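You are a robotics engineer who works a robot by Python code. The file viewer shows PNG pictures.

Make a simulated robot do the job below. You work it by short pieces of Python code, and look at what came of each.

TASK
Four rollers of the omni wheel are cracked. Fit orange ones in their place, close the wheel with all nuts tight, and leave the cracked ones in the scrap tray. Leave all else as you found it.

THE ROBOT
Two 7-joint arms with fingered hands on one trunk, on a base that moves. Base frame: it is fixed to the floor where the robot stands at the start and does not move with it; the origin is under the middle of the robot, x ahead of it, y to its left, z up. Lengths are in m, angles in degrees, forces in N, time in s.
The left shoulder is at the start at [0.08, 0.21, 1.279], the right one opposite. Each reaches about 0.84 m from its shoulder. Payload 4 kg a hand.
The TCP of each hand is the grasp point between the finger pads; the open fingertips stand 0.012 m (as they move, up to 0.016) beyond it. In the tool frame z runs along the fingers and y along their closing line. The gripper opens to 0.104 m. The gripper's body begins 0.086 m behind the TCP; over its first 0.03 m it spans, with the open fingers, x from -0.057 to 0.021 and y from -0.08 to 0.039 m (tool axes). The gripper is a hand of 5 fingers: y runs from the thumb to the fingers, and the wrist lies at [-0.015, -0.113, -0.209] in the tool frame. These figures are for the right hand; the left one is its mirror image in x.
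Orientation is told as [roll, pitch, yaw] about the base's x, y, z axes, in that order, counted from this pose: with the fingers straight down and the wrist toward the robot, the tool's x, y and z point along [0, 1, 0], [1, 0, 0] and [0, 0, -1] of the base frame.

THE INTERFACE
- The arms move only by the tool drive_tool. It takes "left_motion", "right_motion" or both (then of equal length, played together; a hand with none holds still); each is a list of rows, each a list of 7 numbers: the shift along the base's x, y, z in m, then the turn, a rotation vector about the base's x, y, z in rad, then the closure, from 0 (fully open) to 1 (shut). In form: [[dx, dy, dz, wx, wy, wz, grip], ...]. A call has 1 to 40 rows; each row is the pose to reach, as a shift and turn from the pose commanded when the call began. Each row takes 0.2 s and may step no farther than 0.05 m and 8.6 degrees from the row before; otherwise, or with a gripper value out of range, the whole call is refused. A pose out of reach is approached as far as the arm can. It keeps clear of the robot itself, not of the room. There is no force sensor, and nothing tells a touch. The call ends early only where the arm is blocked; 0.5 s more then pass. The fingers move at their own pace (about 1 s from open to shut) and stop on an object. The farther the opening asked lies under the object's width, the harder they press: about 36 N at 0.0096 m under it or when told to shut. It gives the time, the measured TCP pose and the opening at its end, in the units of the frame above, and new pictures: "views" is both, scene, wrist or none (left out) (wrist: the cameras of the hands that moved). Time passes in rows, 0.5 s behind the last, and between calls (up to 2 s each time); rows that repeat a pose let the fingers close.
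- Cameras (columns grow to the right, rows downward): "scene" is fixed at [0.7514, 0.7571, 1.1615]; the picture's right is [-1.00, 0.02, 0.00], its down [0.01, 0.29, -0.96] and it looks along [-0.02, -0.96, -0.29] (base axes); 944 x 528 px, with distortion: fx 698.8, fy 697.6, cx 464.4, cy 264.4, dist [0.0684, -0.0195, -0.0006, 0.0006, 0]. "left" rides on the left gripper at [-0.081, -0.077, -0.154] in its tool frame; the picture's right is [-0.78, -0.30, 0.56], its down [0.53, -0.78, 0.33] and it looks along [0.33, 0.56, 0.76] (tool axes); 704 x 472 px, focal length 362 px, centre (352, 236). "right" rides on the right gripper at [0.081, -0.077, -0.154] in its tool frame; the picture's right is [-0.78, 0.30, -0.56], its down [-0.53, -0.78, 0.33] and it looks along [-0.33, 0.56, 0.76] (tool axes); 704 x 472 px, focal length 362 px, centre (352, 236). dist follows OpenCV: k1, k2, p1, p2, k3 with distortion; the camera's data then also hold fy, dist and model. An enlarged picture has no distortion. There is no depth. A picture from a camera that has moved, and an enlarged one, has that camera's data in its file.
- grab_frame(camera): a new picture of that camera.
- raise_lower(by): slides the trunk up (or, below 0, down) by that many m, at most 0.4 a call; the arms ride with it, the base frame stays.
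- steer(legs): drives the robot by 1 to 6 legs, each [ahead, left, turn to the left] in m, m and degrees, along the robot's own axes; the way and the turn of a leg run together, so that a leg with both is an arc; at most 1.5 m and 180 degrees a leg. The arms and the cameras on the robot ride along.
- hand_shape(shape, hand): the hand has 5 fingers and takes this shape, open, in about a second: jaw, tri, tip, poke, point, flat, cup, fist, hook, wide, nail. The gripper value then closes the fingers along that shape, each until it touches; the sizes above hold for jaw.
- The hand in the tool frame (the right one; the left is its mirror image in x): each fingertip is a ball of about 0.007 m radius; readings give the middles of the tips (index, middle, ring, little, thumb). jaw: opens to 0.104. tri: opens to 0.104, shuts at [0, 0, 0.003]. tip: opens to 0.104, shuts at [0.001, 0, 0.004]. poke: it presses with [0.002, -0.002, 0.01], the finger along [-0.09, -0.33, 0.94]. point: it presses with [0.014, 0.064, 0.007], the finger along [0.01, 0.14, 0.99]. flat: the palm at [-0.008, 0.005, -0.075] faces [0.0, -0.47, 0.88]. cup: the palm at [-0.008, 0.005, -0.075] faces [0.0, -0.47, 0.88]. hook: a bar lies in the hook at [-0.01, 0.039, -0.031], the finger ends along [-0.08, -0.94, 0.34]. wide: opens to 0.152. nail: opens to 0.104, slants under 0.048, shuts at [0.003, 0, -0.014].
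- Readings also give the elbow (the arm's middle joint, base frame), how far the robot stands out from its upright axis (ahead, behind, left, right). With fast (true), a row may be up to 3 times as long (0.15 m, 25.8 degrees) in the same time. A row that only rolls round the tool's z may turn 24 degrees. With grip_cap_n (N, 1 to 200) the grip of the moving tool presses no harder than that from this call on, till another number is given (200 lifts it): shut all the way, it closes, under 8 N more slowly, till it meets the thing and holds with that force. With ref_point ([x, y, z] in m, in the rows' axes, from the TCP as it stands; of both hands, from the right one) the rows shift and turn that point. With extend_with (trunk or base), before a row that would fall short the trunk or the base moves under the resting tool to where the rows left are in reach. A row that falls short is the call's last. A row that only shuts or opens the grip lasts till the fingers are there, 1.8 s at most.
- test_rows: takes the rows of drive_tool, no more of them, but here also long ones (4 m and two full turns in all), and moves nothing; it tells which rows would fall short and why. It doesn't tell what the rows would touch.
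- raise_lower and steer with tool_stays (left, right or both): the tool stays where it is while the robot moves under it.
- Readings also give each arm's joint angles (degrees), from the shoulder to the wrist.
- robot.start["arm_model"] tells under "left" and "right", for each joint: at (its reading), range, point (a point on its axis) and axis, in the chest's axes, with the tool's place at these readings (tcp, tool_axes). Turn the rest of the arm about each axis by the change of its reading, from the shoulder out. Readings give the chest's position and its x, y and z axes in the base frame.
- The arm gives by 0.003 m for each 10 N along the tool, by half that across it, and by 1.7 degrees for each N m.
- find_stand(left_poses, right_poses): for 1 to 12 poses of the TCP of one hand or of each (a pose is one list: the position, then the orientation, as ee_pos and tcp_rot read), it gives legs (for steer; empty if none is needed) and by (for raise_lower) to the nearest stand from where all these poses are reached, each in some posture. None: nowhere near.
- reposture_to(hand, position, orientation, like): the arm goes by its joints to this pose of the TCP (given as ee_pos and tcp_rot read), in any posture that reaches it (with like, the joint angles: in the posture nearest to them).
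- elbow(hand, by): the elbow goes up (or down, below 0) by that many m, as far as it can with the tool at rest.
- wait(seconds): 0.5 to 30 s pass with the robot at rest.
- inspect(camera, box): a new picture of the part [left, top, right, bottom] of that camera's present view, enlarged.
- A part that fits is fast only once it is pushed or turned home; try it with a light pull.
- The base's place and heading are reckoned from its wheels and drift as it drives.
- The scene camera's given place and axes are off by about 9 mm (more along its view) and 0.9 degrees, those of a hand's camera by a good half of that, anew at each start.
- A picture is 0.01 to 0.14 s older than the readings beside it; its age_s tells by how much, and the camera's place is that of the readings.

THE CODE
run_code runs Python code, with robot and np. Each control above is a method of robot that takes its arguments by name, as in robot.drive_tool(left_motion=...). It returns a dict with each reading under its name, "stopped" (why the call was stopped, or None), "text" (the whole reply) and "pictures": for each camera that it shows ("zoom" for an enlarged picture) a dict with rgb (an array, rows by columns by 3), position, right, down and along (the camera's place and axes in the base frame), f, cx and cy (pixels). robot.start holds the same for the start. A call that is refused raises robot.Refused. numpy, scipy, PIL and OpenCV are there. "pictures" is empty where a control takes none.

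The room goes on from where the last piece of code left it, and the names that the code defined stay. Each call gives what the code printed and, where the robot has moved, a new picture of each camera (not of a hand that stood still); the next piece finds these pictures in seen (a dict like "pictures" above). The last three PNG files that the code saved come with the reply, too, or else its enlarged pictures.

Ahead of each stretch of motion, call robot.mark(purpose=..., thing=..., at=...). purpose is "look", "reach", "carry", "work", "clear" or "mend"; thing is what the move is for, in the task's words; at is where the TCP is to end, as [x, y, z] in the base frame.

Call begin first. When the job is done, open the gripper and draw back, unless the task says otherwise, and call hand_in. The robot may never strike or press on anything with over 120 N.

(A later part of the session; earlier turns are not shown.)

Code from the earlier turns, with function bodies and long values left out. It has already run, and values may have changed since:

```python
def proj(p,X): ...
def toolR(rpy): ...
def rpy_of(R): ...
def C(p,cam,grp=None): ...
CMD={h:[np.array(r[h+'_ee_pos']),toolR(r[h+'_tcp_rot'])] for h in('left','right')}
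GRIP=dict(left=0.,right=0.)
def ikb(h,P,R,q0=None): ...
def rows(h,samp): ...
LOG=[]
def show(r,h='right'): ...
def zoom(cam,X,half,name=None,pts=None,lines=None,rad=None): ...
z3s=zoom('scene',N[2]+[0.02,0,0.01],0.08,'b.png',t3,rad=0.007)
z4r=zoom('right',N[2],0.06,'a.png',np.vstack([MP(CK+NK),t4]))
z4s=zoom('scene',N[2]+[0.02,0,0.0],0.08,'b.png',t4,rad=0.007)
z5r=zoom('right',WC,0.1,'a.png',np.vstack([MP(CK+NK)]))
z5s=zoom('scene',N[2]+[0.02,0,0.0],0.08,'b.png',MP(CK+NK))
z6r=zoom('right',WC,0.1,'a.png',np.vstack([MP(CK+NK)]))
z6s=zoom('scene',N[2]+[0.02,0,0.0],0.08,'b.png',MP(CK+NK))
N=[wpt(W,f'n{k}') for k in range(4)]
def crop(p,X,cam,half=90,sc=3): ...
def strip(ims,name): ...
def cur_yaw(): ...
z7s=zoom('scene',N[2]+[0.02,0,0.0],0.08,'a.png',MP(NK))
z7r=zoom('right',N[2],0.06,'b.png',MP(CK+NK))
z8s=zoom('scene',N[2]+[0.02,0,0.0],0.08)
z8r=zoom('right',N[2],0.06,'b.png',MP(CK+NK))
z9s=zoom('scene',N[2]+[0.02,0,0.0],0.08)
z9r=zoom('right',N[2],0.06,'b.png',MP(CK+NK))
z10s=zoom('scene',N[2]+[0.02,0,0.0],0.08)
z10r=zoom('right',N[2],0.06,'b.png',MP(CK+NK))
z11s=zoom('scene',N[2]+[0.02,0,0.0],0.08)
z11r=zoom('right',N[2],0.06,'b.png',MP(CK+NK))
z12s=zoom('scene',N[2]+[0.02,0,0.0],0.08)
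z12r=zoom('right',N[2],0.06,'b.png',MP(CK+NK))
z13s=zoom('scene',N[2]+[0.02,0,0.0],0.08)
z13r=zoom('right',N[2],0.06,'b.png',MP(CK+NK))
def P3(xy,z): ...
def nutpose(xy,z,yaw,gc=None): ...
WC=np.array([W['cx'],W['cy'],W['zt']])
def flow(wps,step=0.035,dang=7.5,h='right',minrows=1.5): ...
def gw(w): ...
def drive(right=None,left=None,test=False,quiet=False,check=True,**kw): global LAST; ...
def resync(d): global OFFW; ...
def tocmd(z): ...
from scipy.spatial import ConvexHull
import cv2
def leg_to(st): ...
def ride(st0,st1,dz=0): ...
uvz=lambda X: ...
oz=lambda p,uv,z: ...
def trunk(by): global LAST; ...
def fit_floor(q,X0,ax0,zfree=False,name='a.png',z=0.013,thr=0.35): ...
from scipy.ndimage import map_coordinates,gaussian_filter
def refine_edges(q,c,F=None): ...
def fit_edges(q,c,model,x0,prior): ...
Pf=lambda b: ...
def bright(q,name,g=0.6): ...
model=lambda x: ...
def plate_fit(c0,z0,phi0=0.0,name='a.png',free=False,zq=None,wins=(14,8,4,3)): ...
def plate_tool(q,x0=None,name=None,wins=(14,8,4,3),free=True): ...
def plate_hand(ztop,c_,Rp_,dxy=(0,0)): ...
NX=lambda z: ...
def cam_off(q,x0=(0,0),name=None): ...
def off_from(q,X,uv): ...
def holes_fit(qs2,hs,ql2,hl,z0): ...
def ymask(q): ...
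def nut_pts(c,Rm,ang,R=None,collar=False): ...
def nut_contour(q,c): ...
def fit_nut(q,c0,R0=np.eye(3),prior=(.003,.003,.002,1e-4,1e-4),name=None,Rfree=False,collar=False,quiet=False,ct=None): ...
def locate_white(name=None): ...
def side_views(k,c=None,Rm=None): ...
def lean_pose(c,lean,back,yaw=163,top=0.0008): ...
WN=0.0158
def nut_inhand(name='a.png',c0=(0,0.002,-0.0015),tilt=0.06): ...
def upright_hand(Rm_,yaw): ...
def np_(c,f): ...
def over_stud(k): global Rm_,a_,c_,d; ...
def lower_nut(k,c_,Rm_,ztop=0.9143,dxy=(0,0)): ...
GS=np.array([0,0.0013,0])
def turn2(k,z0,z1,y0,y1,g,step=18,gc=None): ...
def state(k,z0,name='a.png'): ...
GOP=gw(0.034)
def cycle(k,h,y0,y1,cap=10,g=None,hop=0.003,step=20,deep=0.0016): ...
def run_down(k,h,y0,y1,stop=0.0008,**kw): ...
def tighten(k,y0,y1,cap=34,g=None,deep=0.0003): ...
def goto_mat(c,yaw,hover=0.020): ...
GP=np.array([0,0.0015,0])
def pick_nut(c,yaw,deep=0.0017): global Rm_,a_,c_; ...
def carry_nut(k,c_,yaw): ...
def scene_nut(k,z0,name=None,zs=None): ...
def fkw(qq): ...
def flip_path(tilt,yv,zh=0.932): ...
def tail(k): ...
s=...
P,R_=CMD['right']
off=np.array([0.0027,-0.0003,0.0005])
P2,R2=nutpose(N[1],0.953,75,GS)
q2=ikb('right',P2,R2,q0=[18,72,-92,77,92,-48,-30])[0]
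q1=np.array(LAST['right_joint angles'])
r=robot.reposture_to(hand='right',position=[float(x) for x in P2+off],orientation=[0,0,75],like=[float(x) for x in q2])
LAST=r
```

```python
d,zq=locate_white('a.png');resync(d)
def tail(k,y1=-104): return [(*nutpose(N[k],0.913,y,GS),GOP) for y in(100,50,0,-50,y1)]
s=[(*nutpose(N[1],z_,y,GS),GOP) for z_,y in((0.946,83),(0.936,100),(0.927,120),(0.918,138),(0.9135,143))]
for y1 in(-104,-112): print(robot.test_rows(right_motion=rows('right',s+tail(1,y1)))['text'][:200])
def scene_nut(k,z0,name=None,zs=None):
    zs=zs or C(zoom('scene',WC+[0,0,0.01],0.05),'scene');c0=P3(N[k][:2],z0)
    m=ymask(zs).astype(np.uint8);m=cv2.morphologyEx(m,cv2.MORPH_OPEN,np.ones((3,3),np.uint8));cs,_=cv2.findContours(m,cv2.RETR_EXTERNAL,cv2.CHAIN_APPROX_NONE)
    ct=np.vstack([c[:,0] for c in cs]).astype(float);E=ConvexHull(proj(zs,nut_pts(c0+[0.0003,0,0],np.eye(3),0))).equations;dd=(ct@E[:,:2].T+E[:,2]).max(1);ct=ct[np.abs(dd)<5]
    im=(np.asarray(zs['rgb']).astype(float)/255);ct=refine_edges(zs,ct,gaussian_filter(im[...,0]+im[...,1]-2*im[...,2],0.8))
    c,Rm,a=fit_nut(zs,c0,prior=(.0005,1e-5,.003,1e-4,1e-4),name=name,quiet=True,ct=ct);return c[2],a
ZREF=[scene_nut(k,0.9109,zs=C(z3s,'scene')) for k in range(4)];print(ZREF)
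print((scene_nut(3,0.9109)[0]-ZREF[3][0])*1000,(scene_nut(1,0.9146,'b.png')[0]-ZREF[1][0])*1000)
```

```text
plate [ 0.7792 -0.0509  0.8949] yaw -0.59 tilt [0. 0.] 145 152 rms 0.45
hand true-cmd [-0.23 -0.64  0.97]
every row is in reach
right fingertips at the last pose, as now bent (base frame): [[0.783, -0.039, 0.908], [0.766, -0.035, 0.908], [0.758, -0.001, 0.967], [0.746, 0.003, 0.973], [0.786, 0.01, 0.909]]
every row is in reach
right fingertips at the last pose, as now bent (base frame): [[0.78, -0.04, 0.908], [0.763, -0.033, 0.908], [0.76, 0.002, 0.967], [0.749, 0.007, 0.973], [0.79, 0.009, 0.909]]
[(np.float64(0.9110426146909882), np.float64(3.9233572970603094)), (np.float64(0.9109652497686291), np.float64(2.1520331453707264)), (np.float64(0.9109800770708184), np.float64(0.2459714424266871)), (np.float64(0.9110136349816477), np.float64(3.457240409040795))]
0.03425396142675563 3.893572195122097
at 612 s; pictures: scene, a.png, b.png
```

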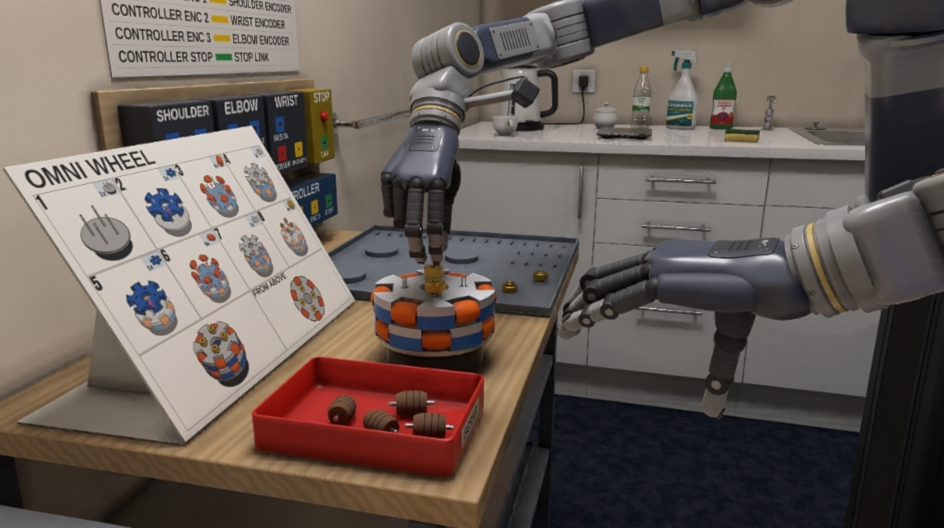

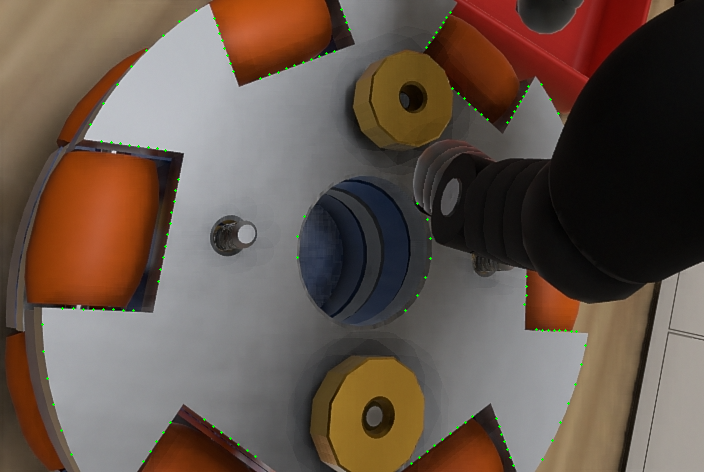

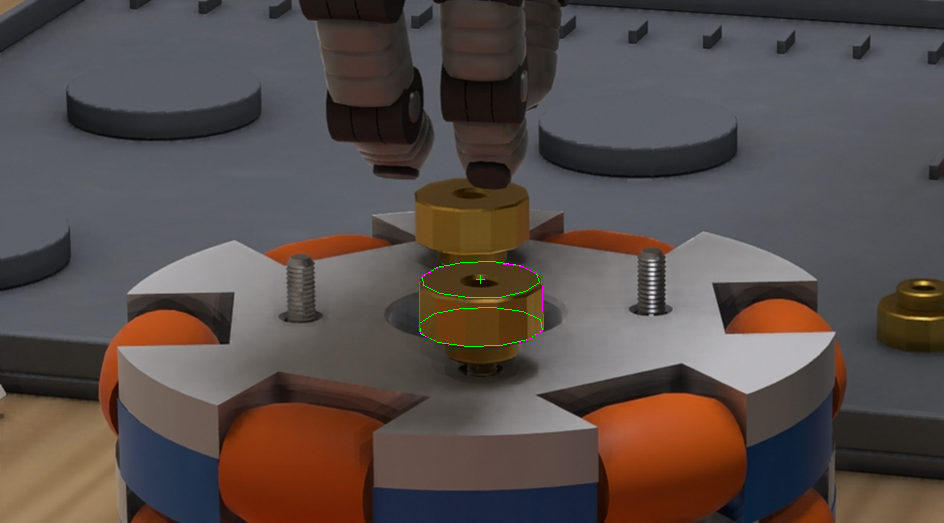

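```python
TURN={3:1488,1:81.2};COR={3:19.0,1:16.7}
def count(k,hand,lost=7):
    z0=0.9109+max(0,(1443-TURN[k]-hand+lost)/360e3);a,h=state(k,z0)
    dd=(COR[k]-a-(hand-lost)+15)%30-15+hand-lost;TURN[k]+=dd;COR[k]=a
    print('   nut %d turned %.1f of %.0f, total %.0f, expected over tight %.2f, seen %.2f'%(k,dd,hand,TURN[k],(1443-TURN[k])/360,h*1000));return h
robot.mark(purpose='work',thing='nut',at=list(map(float,N[1])))
z=0.9107+0.0038-0.001
s=[(*nutpose(N[1],z_,y,GS),GOP) for z_,y in((0.946,83),(0.936,100),(0.927,120),(0.918,138),(z,143))]
drive(right=s+[(s[-1][0],s[-1][1],gw(WN))]+turn2(1,z,z-0.0007,143,-112,gw(WN),20),grip_cap_n=10,fast=True)
h=count(1,255)
```

```text
t 617.0 right [0.7795, -0.0146, 0.9144] [0.0, -0.1, -112.1] w 0.0188 err mm [ 2.2 -0.1  1.6] deg [-0.1  0.  -0.1] stopped None
   tips [0.0092, 0.0159, 0.0046] [-0.0092, 0.0161, 0.0037] [0.0, -0.0159, 0.0023] q [-38.0, 68.8, -48.6, 17.6, 28.0, -113.9, 151.2] elb [0.5931, -0.112, 1.154] chest z 1.277
nut in tool [ 0.4  1.8 -2.6] corner(base) 1.9 | scene: over tight 3.05 mm corner 0.1
   nut 1 turned 254.8 of 255, total 336, expected over tight 3.08, seen 3.05
at 617 s; pictures: scene, right, a.png, b.png
```

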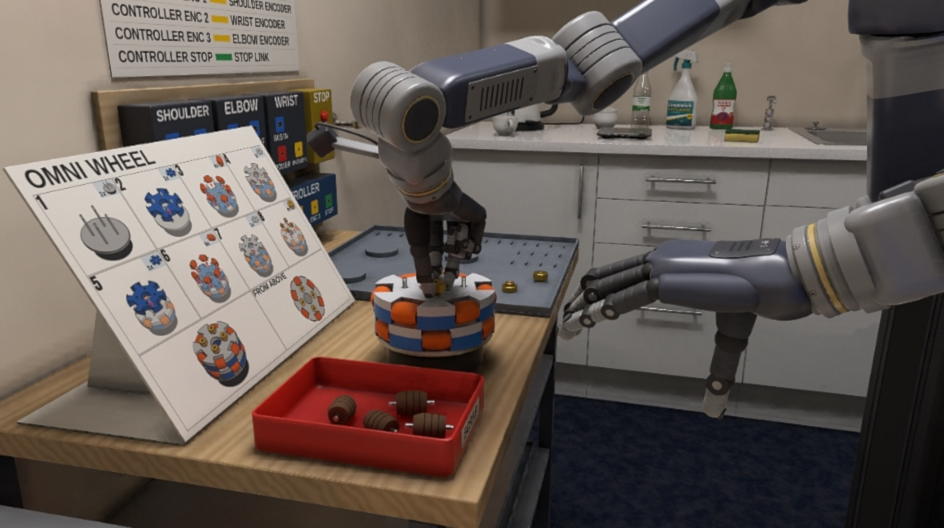

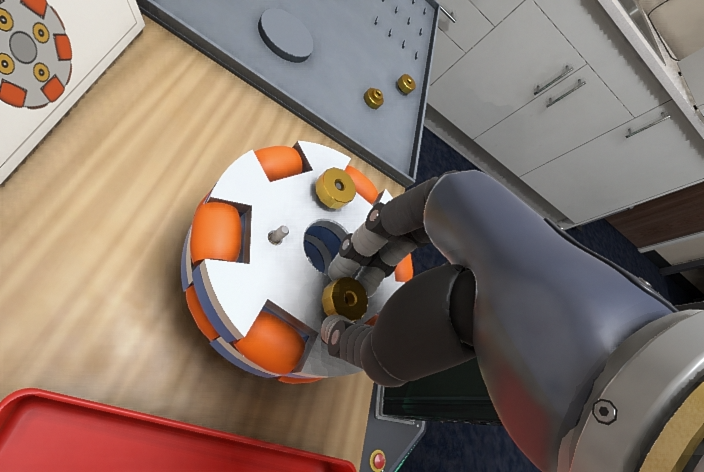

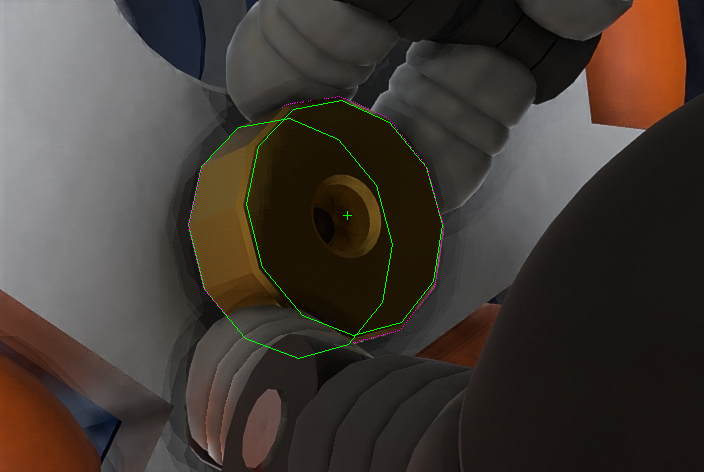

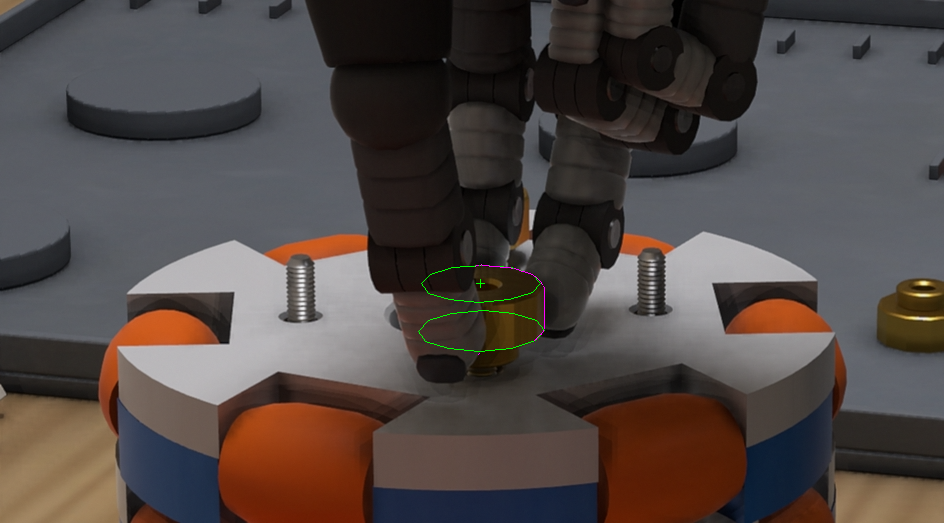

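```python
def run_n(k,y0,y1,leave=60,**kw):
    while 1443-TURN[k]>(y0-y1)+leave-20:
        h0=(1443-TURN[k])/360e3;cycle(k,h0,y0,y1,deep=0.0008,**kw);t0=TURN[k];h=count(k,y0-y1)
        if abs(h-(1443-TURN[k])/360e3)>0.0004 or TURN[k]-t0<(y0-y1)-20: print('UNEXPECTED');break
run_n(1,143,-112)
```

```text
t 625.5 right [0.7811, -0.0133, 0.9116] [0.4, -0.3, -112.1] w 0.0201 err mm [ 3.8  1.2 -0.7] deg [-0.4 -0.3 -0.1] stopped None
   tips [0.0095, 0.0171, 0.0041] [-0.0101, 0.0168, 0.0045] [0.001, -0.0159, 0.0023] q [-38.6, 68.7, -47.3, 16.9, 26.4, -113.5, 151.1] elb [0.5898, -0.1073, 1.1578] chest z 1.279
nut in tool [-0.1  2.5 -2.8] corner(base) 23.2 | scene: over tight 2.35 mm corner 26.6
   nut 1 turned 248.8 of 255, total 585, expected over tight 2.38, seen 2.35
t 634.1 right [0.7826, -0.0181, 0.9118] [0.5, 0.0, -112.0] w 0.018 err mm [ 5.3 -3.6  0.2] deg [-0.2 -0.5  0. ] stopped None
   tips [0.0087, 0.0127, 0.0043] [-0.0101, 0.0168, 0.0045] [0.0014, -0.0165, 0.0026] q [-38.0, 68.1, -46.3, 18.2, 25.1, -113.8, 151.0] elb [0.5927, -0.1133, 1.1513] chest z 1.277
nut in tool [-2.9  0.6 -2.8] corner(base) 2.8 | scene: over tight 1.74 mm corner 0.5
   nut 1 turned 260.3 of 255, total 845, expected over tight 1.66, seen 1.74
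t 642.5 right [0.781, -0.0131, 0.9096] [0.4, -0.3, -112.2] w 0.0194 err mm [ 3.7  1.4 -1.3] deg [-0.4 -0.3 -0.2] stopped None
   tips [0.0091, 0.0168, 0.0039] [-0.0092, 0.0167, 0.0029] [-0.0011, -0.0151, 0.0031] q [-39.0, 68.8, -46.3, 15.9, 25.4, -113.1, 150.7] elb [0.5888, -0.1084, 1.1573] chest z 1.2777
nut in tool [-0.3  2.5 -3. ] corner(base) 25.2 | scene: over tight 0.98 mm corner 27.0
   nut 1 turned 247.7 of 255, total 1093, expected over tight 0.97, seen 0.98
t 651.1 right [0.7807, -0.0146, 0.9101] [0.4, 0.0, -112.3] w 0.0187 err mm [ 3.4 -0.1 -0.1] deg [-0.2 -0.4 -0.3] stopped None
   tips [0.0093, 0.0159, 0.0022] [-0.0087, 0.0163, 0.0032] [0.0001, -0.0155, 0.0032] q [-38.2, 68.0, -45.5, 18.0, 24.6, -113.9, 151.2] elb [0.5916, -0.1122, 1.1508] chest z 1.2776
nut in tool [-0.1  1.2 -3. ] corner(base) 22.1 | scene: over tight 0.36 mm corner 25.6
   nut 1 turned 243.1 of 255, total 1336, expected over tight 0.30, seen 0.36
at 651 s; pictures: scene, right, a.png, b.png
```

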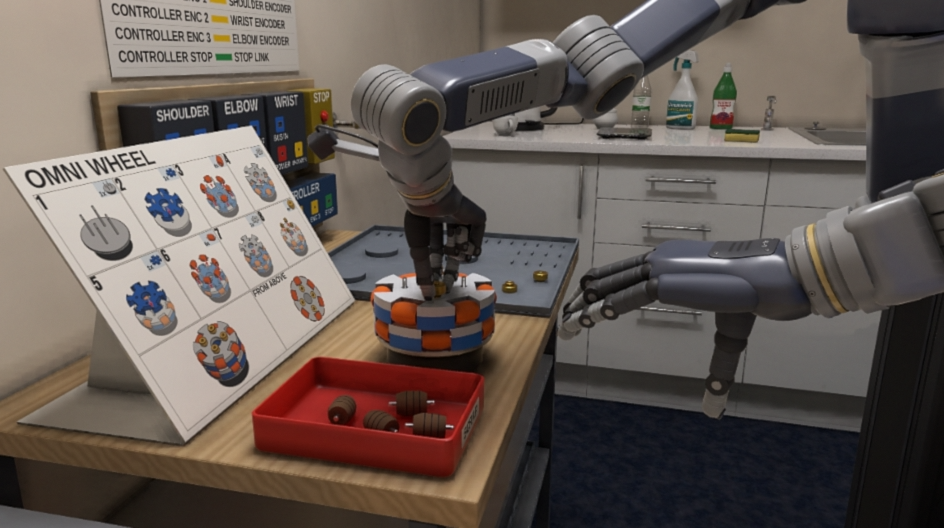

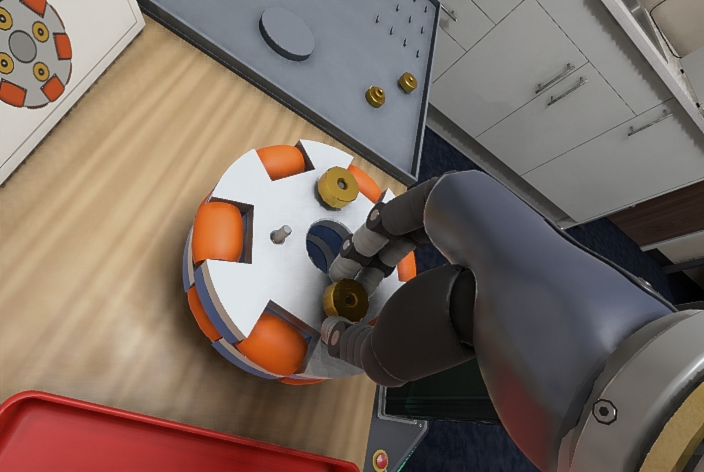

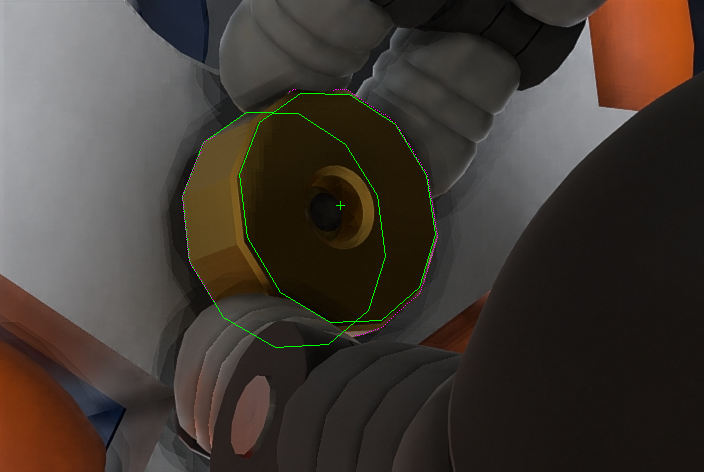

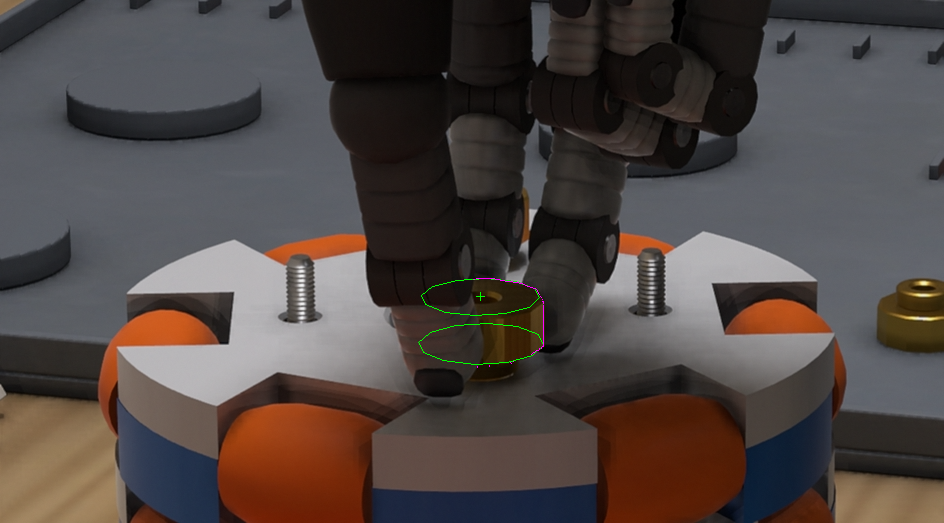

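```python
TURN[1]-=30
cycle(1,0.00036,130,-20,cap=34,g=gw(0.009),deep=0.0,step=18)
h=count(1,150,10)
z=CMD['right'][0][2]
for y in(-20,-42):
    drive(right=turn2(1,z,z,y,y-22,GRIP['right'],11));h=count(1,22,10)
```

```text
t 658.1 right [0.7789, -0.0153, 0.9103] [0.4, -0.4, -19.7] w 0.0154 err mm [ 3.3 -0.1 -0.4] deg [ 0.2 -0.5  0.3] stopped None
   tips [0.0097, 0.014, 0.0029] [-0.0082, 0.0162, 0.0029] [-0.0031, -0.0151, 0.002] q [-2.5, 52.2, -79.7, 81.7, 13.7, -91.7, 88.0] elb [0.5751, -0.2778, 1.0908] chest z 1.2777
nut in tool [-0.1  0.8 -1.8] corner(base) 6.0 | scene: over tight 0.01 mm corner 4.7
   nut 1 turned 136.1 of 150, total 1442, expected over tight 0.00, seen 0.01
t 659.1 right [0.7789, -0.0151, 0.9105] [0.5, -0.2, -41.7] w 0.0151 err mm [ 3.  -0.3 -0.2] deg [ 0.2 -0.5  0.3] stopped None
   tips [0.0097, 0.014, 0.0029] [-0.0082, 0.0162, 0.0029] [-0.002, -0.0153, 0.0018] q [-13.3, 52.7, -71.1, 71.5, 12.6, -103.4, 103.8] elb [0.5802, -0.2342, 1.0887] chest z 1.2777
nut in tool [ 0.1  1.  -1.4] corner(base) 12.7 | scene: over tight -0.04 mm corner 9.8
   nut 1 turned 23.3 of 22, total 1465, expected over tight -0.06, seen -0.04
t 660.2 right [0.7782, -0.0149, 0.9108] [0.5, 0.0, -63.7] w 0.0172 err mm [ 1.9 -0.4  0.1] deg [ 0.2 -0.4  0.3] stopped None
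   tips [0.0083, 0.0142, 0.003] [-0.0124, 0.0141, 0.0026] [0.0009, -0.015, 0.0024] q [-22.9, 55.7, -63.0, 57.8, 15.4, -111.0, 119.3] elb [0.5841, -0.1913, 1.1034] chest z 1.2775
nut in tool [-0.3  1.4 -2. ] corner(base) 14.0 | scene: over tight -0.10 mm corner 9.2
   nut 1 turned -1.3 of 22, total 1464, expected over tight -0.06, seen -0.10
at 660 s; pictures: scene, right, a.png, b.png
```

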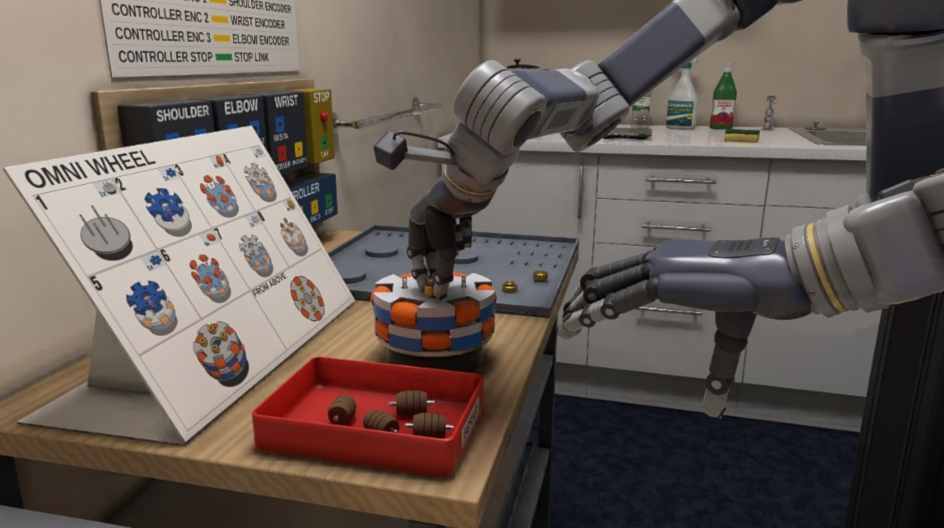

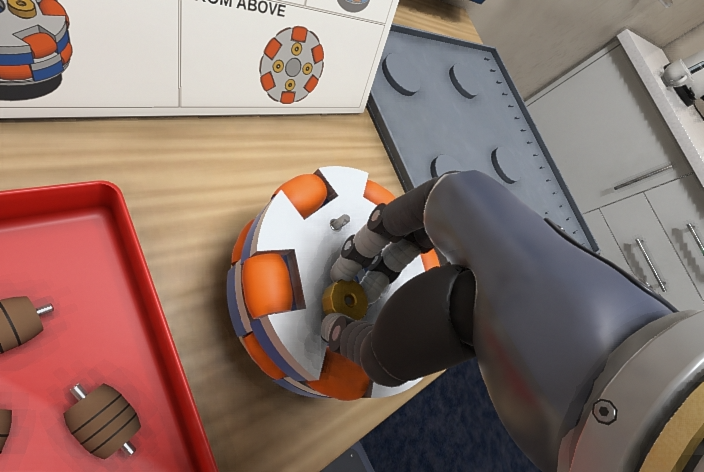

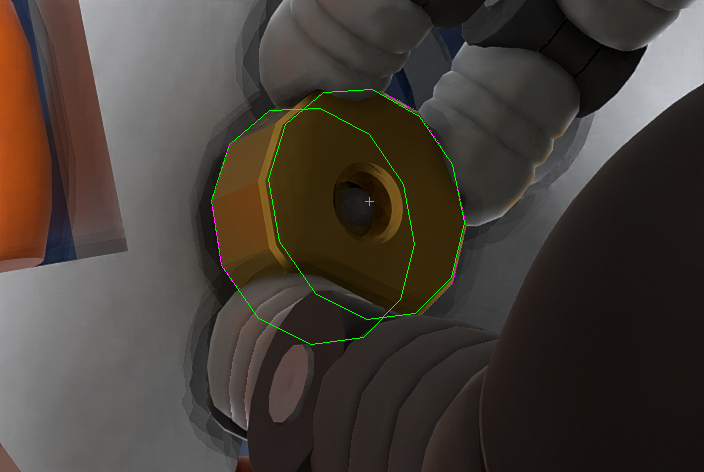

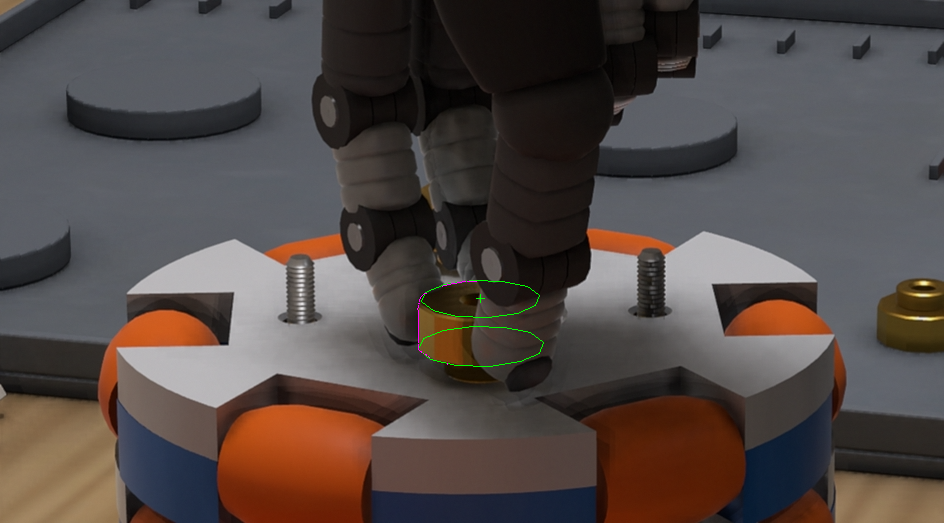

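```python
drive(right=turn2(1,z,z,-64,-78,GRIP['right'],7));h=count(1,14,7)
```

```text
t 661.0 right [0.7812, -0.0139, 0.9107] [0.2, -0.2, -77.3] w 0.0168 err mm [4.6 0.5 0. ] deg [-0.2 -0.2  0.7] stopped None
   tips [0.0075, 0.0145, 0.0031] [-0.0124, 0.0141, 0.0026] [-0.0013, -0.0152, 0.0026] q [-28.3, 58.0, -57.0, 47.7, 16.8, -113.9, 128.1] elb [0.5864, -0.1663, 1.1095] chest z 1.277
nut in tool [-0.7  1.5 -2.1] corner(base) 2.9 | scene: over tight 0.01 mm corner 4.0
   nut 1 turned 11.1 of 14, total 1475, expected over tight -0.09, seen 0.01
at 661 s; pictures: scene, right, a.png, b.png
```

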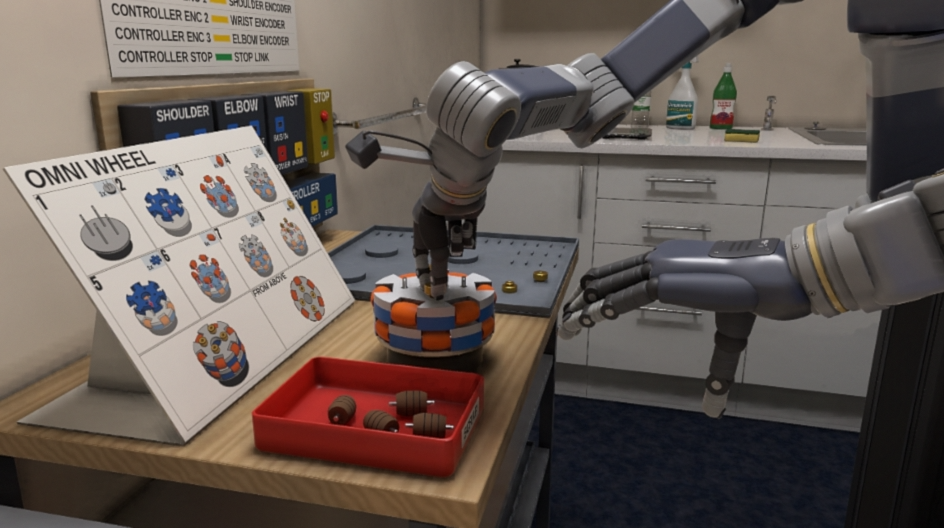

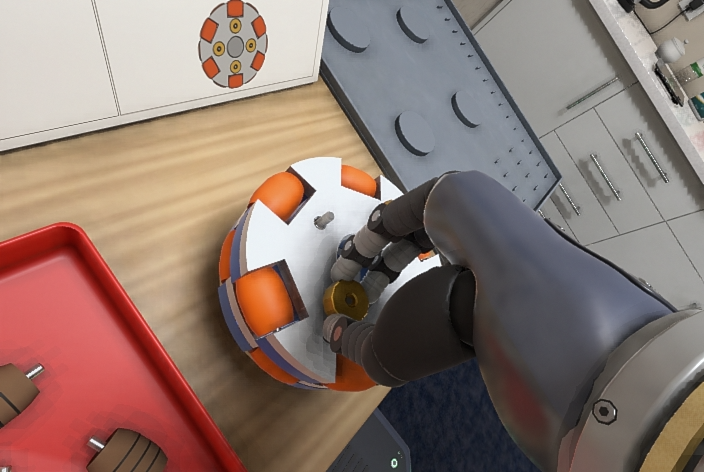

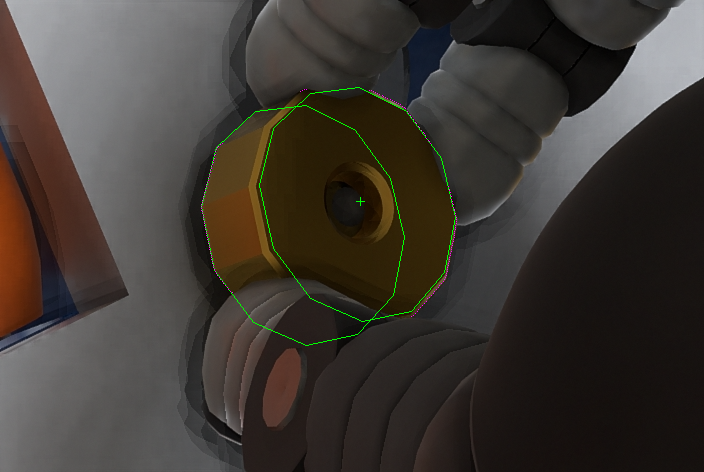

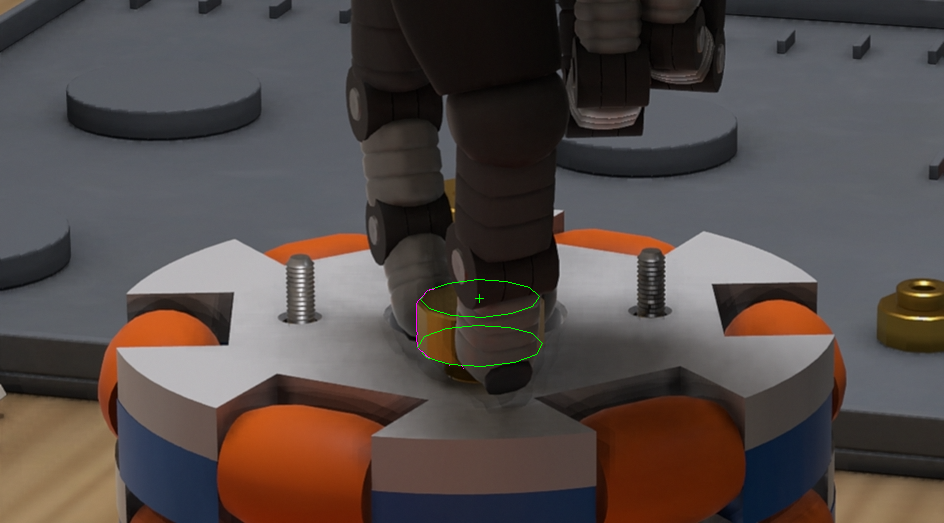

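```python
hand_c=[0,90,210,210,420,630,840,1080,1320,1560]
for (zs__,zr__),hc in zip(((z4s,z4r),(z5s,z5r),(z6s,z6r),(z7s,z7r),(z8s,z8r),(z9s,z9r),(z10s,z10r),(z11s,z11r),(z12s,z12r),(z13s,z13r)),hand_c):
    z0=0.9109+max(0,hc-30)/360e3
    try:
        zz=scene_nut(2,z0,zs=C(zs__,'scene'));zz=scene_nut(2,zz[0],zs=C(zs__,'scene'))
        c,Rm,a=fit_nut(C(zr__,'right'),P3(N[2][:2],z0),prior=(.0015,.0015,.0015,.01,.01),quiet=True)
        print(hc,'over tight %.2f mm = %.0f deg'%((zz[0]-ZREF[2][0])*1000,(zz[0]-ZREF[2][0])*360e3),'corner hand cam %.1f scene %.1f'%(a,zz[1]),np.round(zr__['position'],2))
    except Exception as ex:print(hc,ex)
strip([crop(p,N[2],'scene',60) for p in(z3s,z5s,z6s,z7s)],'a.png')
```

```text
0 over tight -0.03 mm = -11 deg corner hand cam 3.3 scene 3.1 [0.79 0.05 1.06]
90 over tight 0.14 mm = 50 deg corner hand cam 4.4 scene 12.4 [ 0.64 -0.01  1.06]
210 over tight 0.47 mm = 171 deg corner hand cam 5.3 scene 1.5 [ 0.75 -0.16  1.06]
210 over tight 0.50 mm = 181 deg corner hand cam 5.6 scene 2.8 [0.79 0.04 1.07]
420 over tight 1.15 mm = 415 deg corner hand cam 21.4 scene 12.8 [ 0.75 -0.17  1.07]
630 over tight 1.72 mm = 618 deg corner hand cam 21.3 scene 21.7 [ 0.75 -0.17  1.07]
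840 over tight 2.31 mm = 830 deg corner hand cam 19.7 scene 19.9 [ 0.75 -0.17  1.07]
1080 over tight 2.96 mm = 1064 deg corner hand cam 12.7 scene 6.7 [ 0.75 -0.16  1.07]
1320 over tight 3.61 mm = 1301 deg corner hand cam 8.3 scene 3.3 [ 0.75 -0.17  1.07]
1560 over tight 4.07 mm = 1466 deg corner hand cam 9.2 scene 14.7 [ 0.75 -0.17  1.07]
at 661 s; pictures: a.png
```

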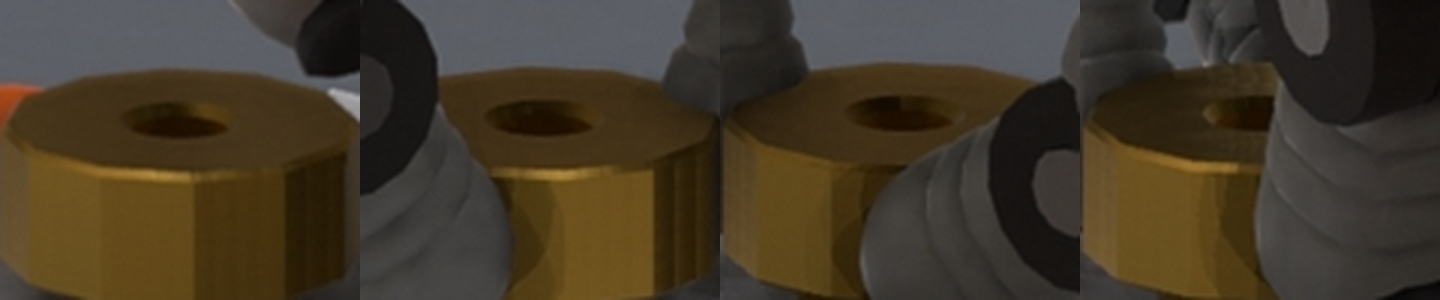

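```python
for y in(-78,-92):
    drive(right=turn2(1,z,z,y,y-14,GRIP['right'],7));h=count(1,14,7)
```

```text
t 661.9 right [0.7802, -0.0137, 0.9106] [0.6, -0.1, -91.5] w 0.0165 err mm [ 3.3  0.7 -0.1] deg [-0.1 -0.6  0.5] stopped None
   tips [0.0078, 0.0145, 0.0031] [-0.0124, 0.0141, 0.0026] [-0.002, -0.0143, 0.0023] q [-32.4, 61.5, -53.3, 37.1, 20.8, -115.0, 138.4] elb [0.5895, -0.1414, 1.1247] chest z 1.2772
nut in tool [-0.8  1.9 -2.1] corner(base) 22.7 | scene: over tight 0.19 mm corner 18.9
   nut 1 turned 10.2 of 14, total 1485, expected over tight -0.12, seen 0.19
t 662.7 right [0.7821, -0.0143, 0.9096] [0.8, -0.2, -105.5] w 0.016 err mm [ 4.9  0.1 -1.1] deg [-0.4 -0.7  0.5] stopped None
   tips [0.0078, 0.0145, 0.0031] [-0.0105, 0.0146, 0.0028] [-0.0044, -0.0136, 0.002] q [-36.7, 65.6, -47.7, 24.6, 22.8, -114.6, 147.2] elb [0.5876, -0.1229, 1.1424] chest z 1.2772
nut in tool [-1.1  1.9 -2.1] corner(base) 15.5 | scene: over tight 0.05 mm corner 20.7
   nut 1 turned 7.2 of 14, total 1492, expected over tight -0.14, seen 0.05
at 663 s; pictures: scene, right, a.png, b.png
```

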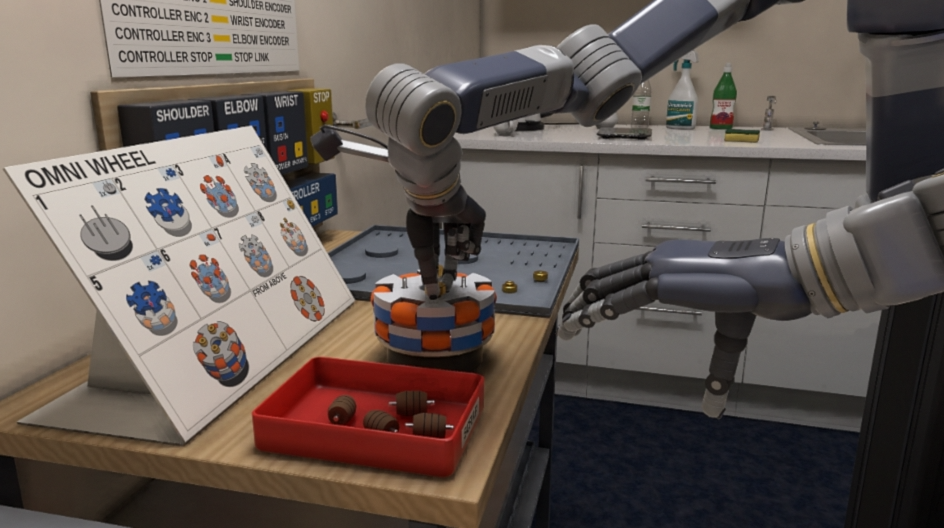

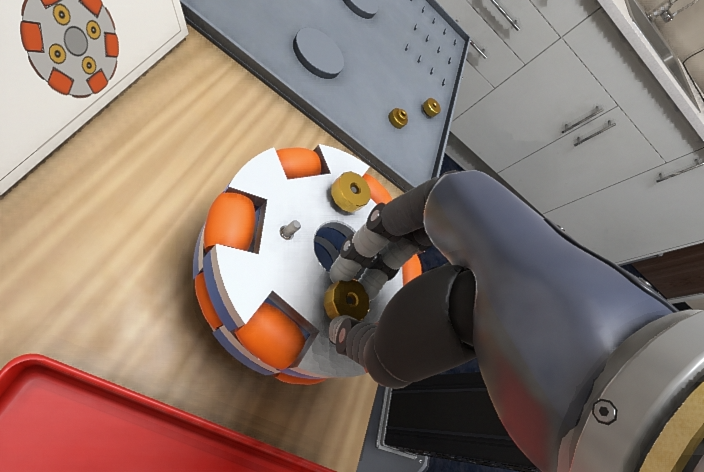

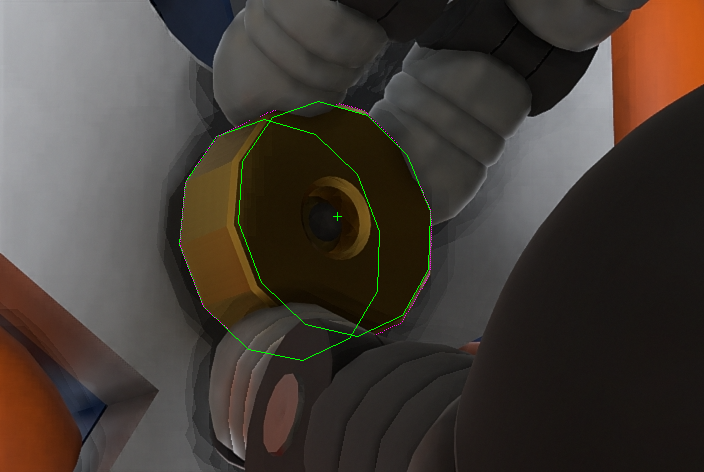

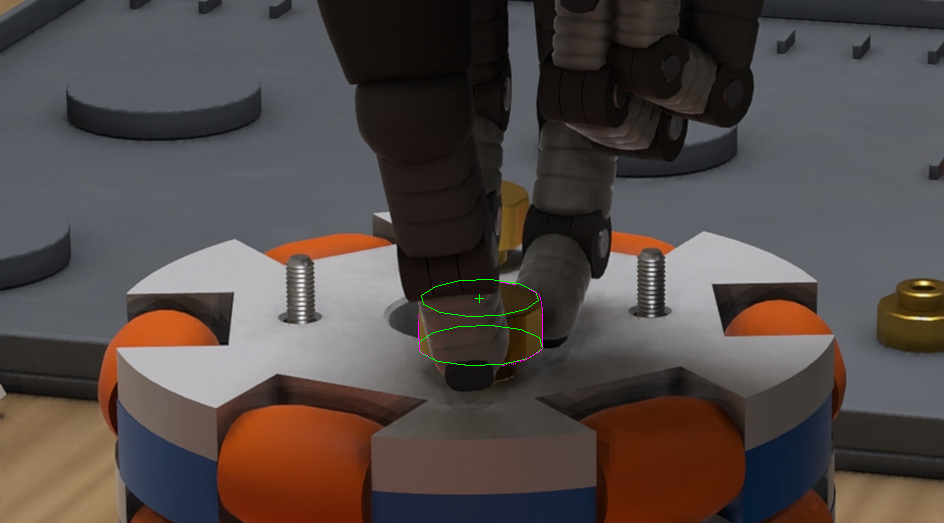

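```python
def to_mat_rows(c,yaw,hover=0.020,fw=0.45):
    P,R_=CMD['right'];s=[(P,R_,GOP),(P+[0,0,0.008],R_,GOP)];keep=[P.copy(),R_.copy()];g0=GRIP['right']
    CMD['right']=[s[-1][0],R_];GRIP['right']=GOP;P=s[-1][0]
    Pe,Re=nutpose(c,c[2]+hover,yaw,GP);y0=cur_yaw();fy=lambda f:[0,0,y0+(yaw-y0)*f];g=gw(0.036)
    d=Pe-P;d[2]=0;u=d/np.linalg.norm(d);Pw=P+u*((P3((WC+0.11*u)[:2],0)-P)@u);Pw[2]=0.935
    s+=flow([(P3((P+0.006*u)[:2],0.938),fy(0.06),g),(Pw,fy(fw),g),(Pe-0.02*u+[0,0,0.028],fy(0.93),g),(Pe,fy(1),g)],step=0.036,dang=14)
    CMD['right']=keep;GRIP['right']=g0;return s
cD=np.array([0.6095,-0.350,0.821])
for fw in(0.35,0.5,0.65):
    s=to_mat_rows(cD,139,fw=fw)
    t=[(*nutpose(cD,0.819,139,GP),GOP),(np.array([0.69,-0.2,0.93]),toolR([0,0,140]),GOP),(*nutpose(N[2],0.915,140,GS),GOP)]+tail(2,-100)
    print(fw,len(s),robot.test_rows(right_motion=rows('right',s+t))['text'][:150])
```

```text
0.35 23 every row is in reach
right fingertips at the last pose, as now bent (base frame): [[0.751, -0.068, 0.909], [0.733, -0.065, 0.909], [0.722, -0.044, 0.
0.5 23 right hand would fall short: row 16 (row 16: the arm would meet the robot's body; short by 0.026 m and 11.0 degrees; another posture of the arm reache
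0.65 25 every row is in reach
right fingertips at the last pose, as now bent (base frame): [[0.751, -0.068, 0.909], [0.733, -0.065, 0.909], [0.722, -0.044, 0.
at 663 s; pictures: scene
```

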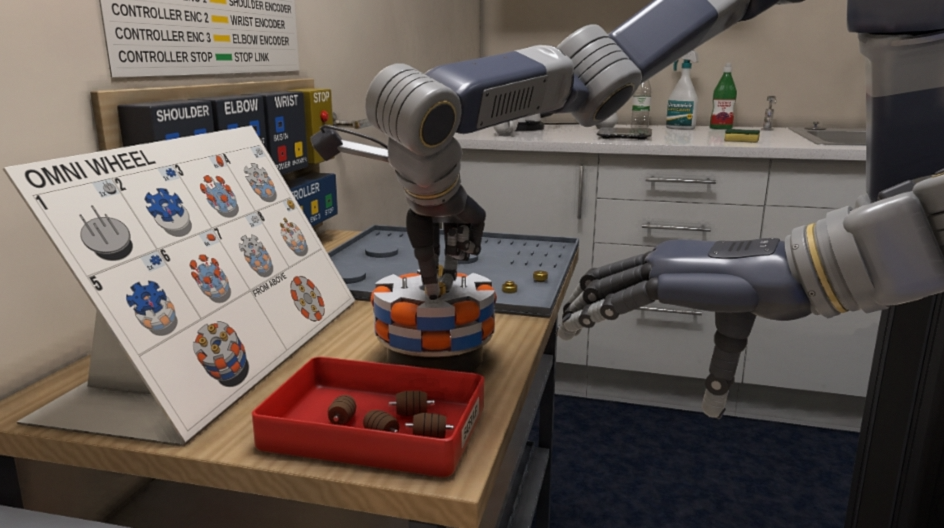

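```python
s=to_mat_rows(cD,139,fw=0.68)
tt=robot.test_rows(right_motion=rows('right',s+t))['text'];assert 'every row' in tt,tt
robot.mark(purpose='reach',thing='nut',at=list(map(float,cD)))
drive(right=s,fast=True)
q=tocmd(zoom('right',cD,0.045));cD,_,aD=fit_nut(q,cD,name='a.png')
zs=C(zoom('scene',WC+[0,0,0.01],0.05),'scene')
for k in(3,1):zz=scene_nut(k,0.9109,'b.png',zs);print(k,(zz[0]-ZREF[k][0])*1000,zz[1])
zz=zoom('scene',WC,0.085)
strip([crop(p,N[k],'scene',70) for k in(1,3) for p in(z3s,zz)],'c.png')
```

```text
t 670.3 right [0.615, -0.3501, 0.8408] [-0.1, -0.1, 139.1] w 0.036 err mm [ 4.4  0.9 -0.2] deg [0.1 0.  0.1] stopped None
   tips [0.0096, 0.0251, 0.0045] [-0.009, 0.0247, 0.0038] [0.0005, -0.0266, 0.0027] q [52.6, 73.8, -117.8, 70.3, 112.3, -83.3, -135.3] elb [0.4621, -0.4957, 1.2016] chest z 1.2783
nut [ 0.61   -0.3528  0.8218] tilt [-0.  0.] corner at 3.6 R 0.0124 228 237 rms 0.28
3 -0.034472610756841604 18.760232228995733
1 -0.12048620157545376 19.69069374192686
at 670 s; pictures: scene, right, a.png, b.png, c.png
```

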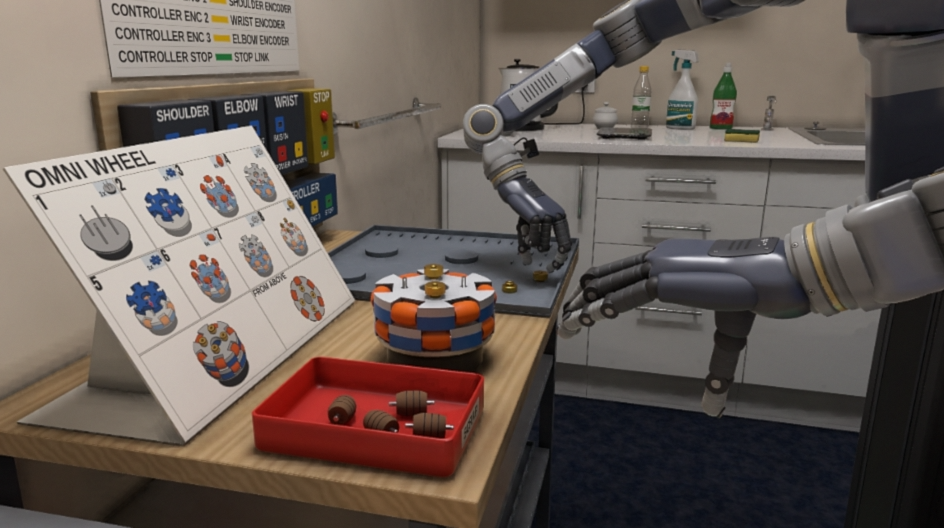

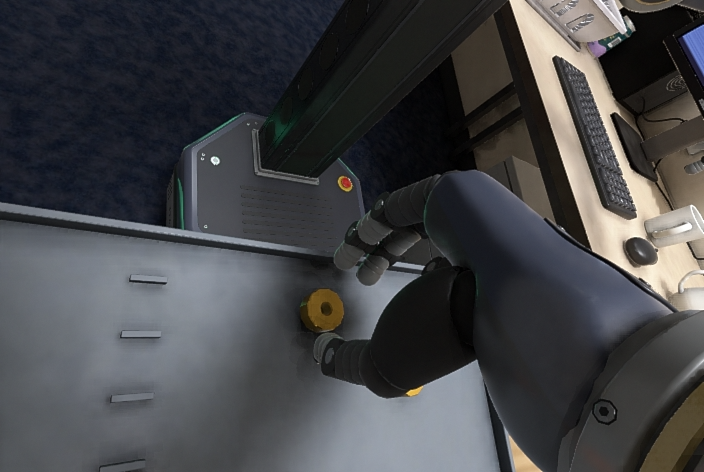

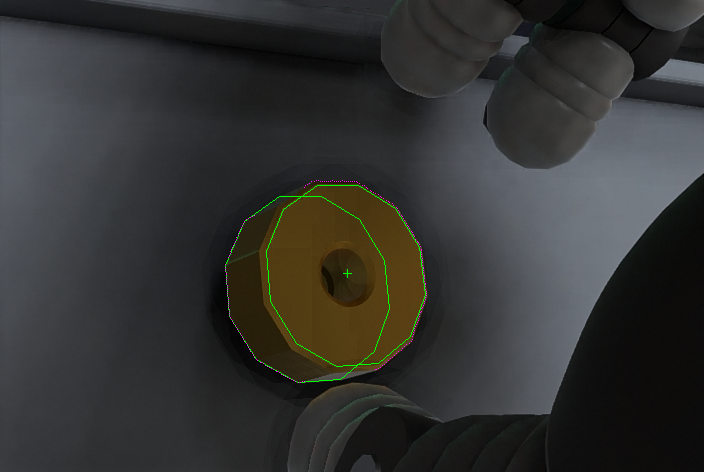

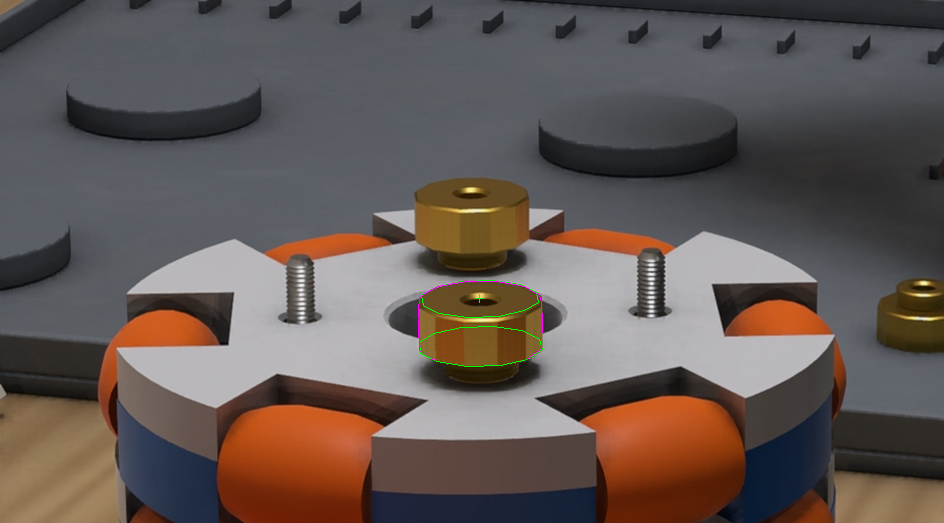

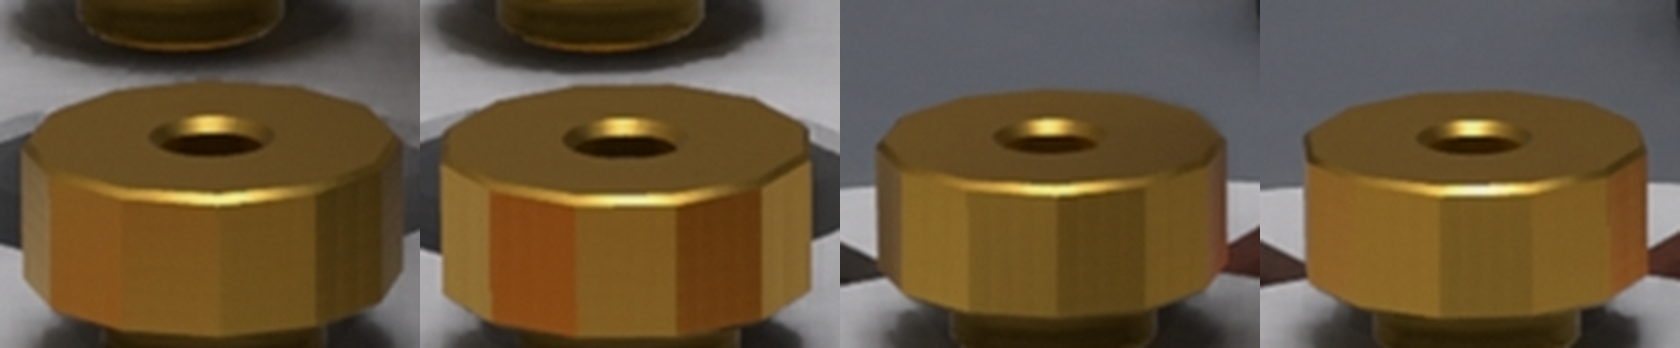

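```python
pick_nut(cD-[0,0,0.0003],138.6)
```

```text
t 672.7 right [0.6141, -0.352, 0.8209] [-0.1, -0.2, 138.4] w 0.0201 err mm [2.9 1.8 1.1] deg [ 0.2  0.1 -0.2] stopped None
   tips [0.0086, 0.0146, 0.0036] [-0.0092, 0.015, 0.003] [0.0004, -0.0168, 0.0015] q [51.5, 71.8, -119.3, 66.7, 112.4, -81.8, -137.3] elb [0.464, -0.49, 1.1916] chest z 1.2777
nut [-0.0005  0.0003 -0.0025] tilt [1.6 0.2] corner at 16.6 R 0.0124 211 244 rms 0.34
t 673.8 right [0.6137, -0.3538, 0.8338] [-0.1, -0.2, 138.4] w 0.0189 err mm [ 2.5 -0.  -0. ] deg [ 0.2  0.1 -0.2] stopped None
   tips [0.0086, 0.0146, 0.0036] [-0.0092, 0.0158, 0.0045] [0.0004, -0.0167, 0.0036] q [52.4, 73.3, -118.4, 68.9, 112.6, -82.9, -136.1] elb [0.4618, -0.4933, 1.1988] chest z 1.2777
nut [-0.0009  0.0006 -0.0016] tilt [-0.1 -0.2] corner at 17.0 R 0.0124 215 241 rms 0.42
at 674 s; pictures: scene, right, a.png
```

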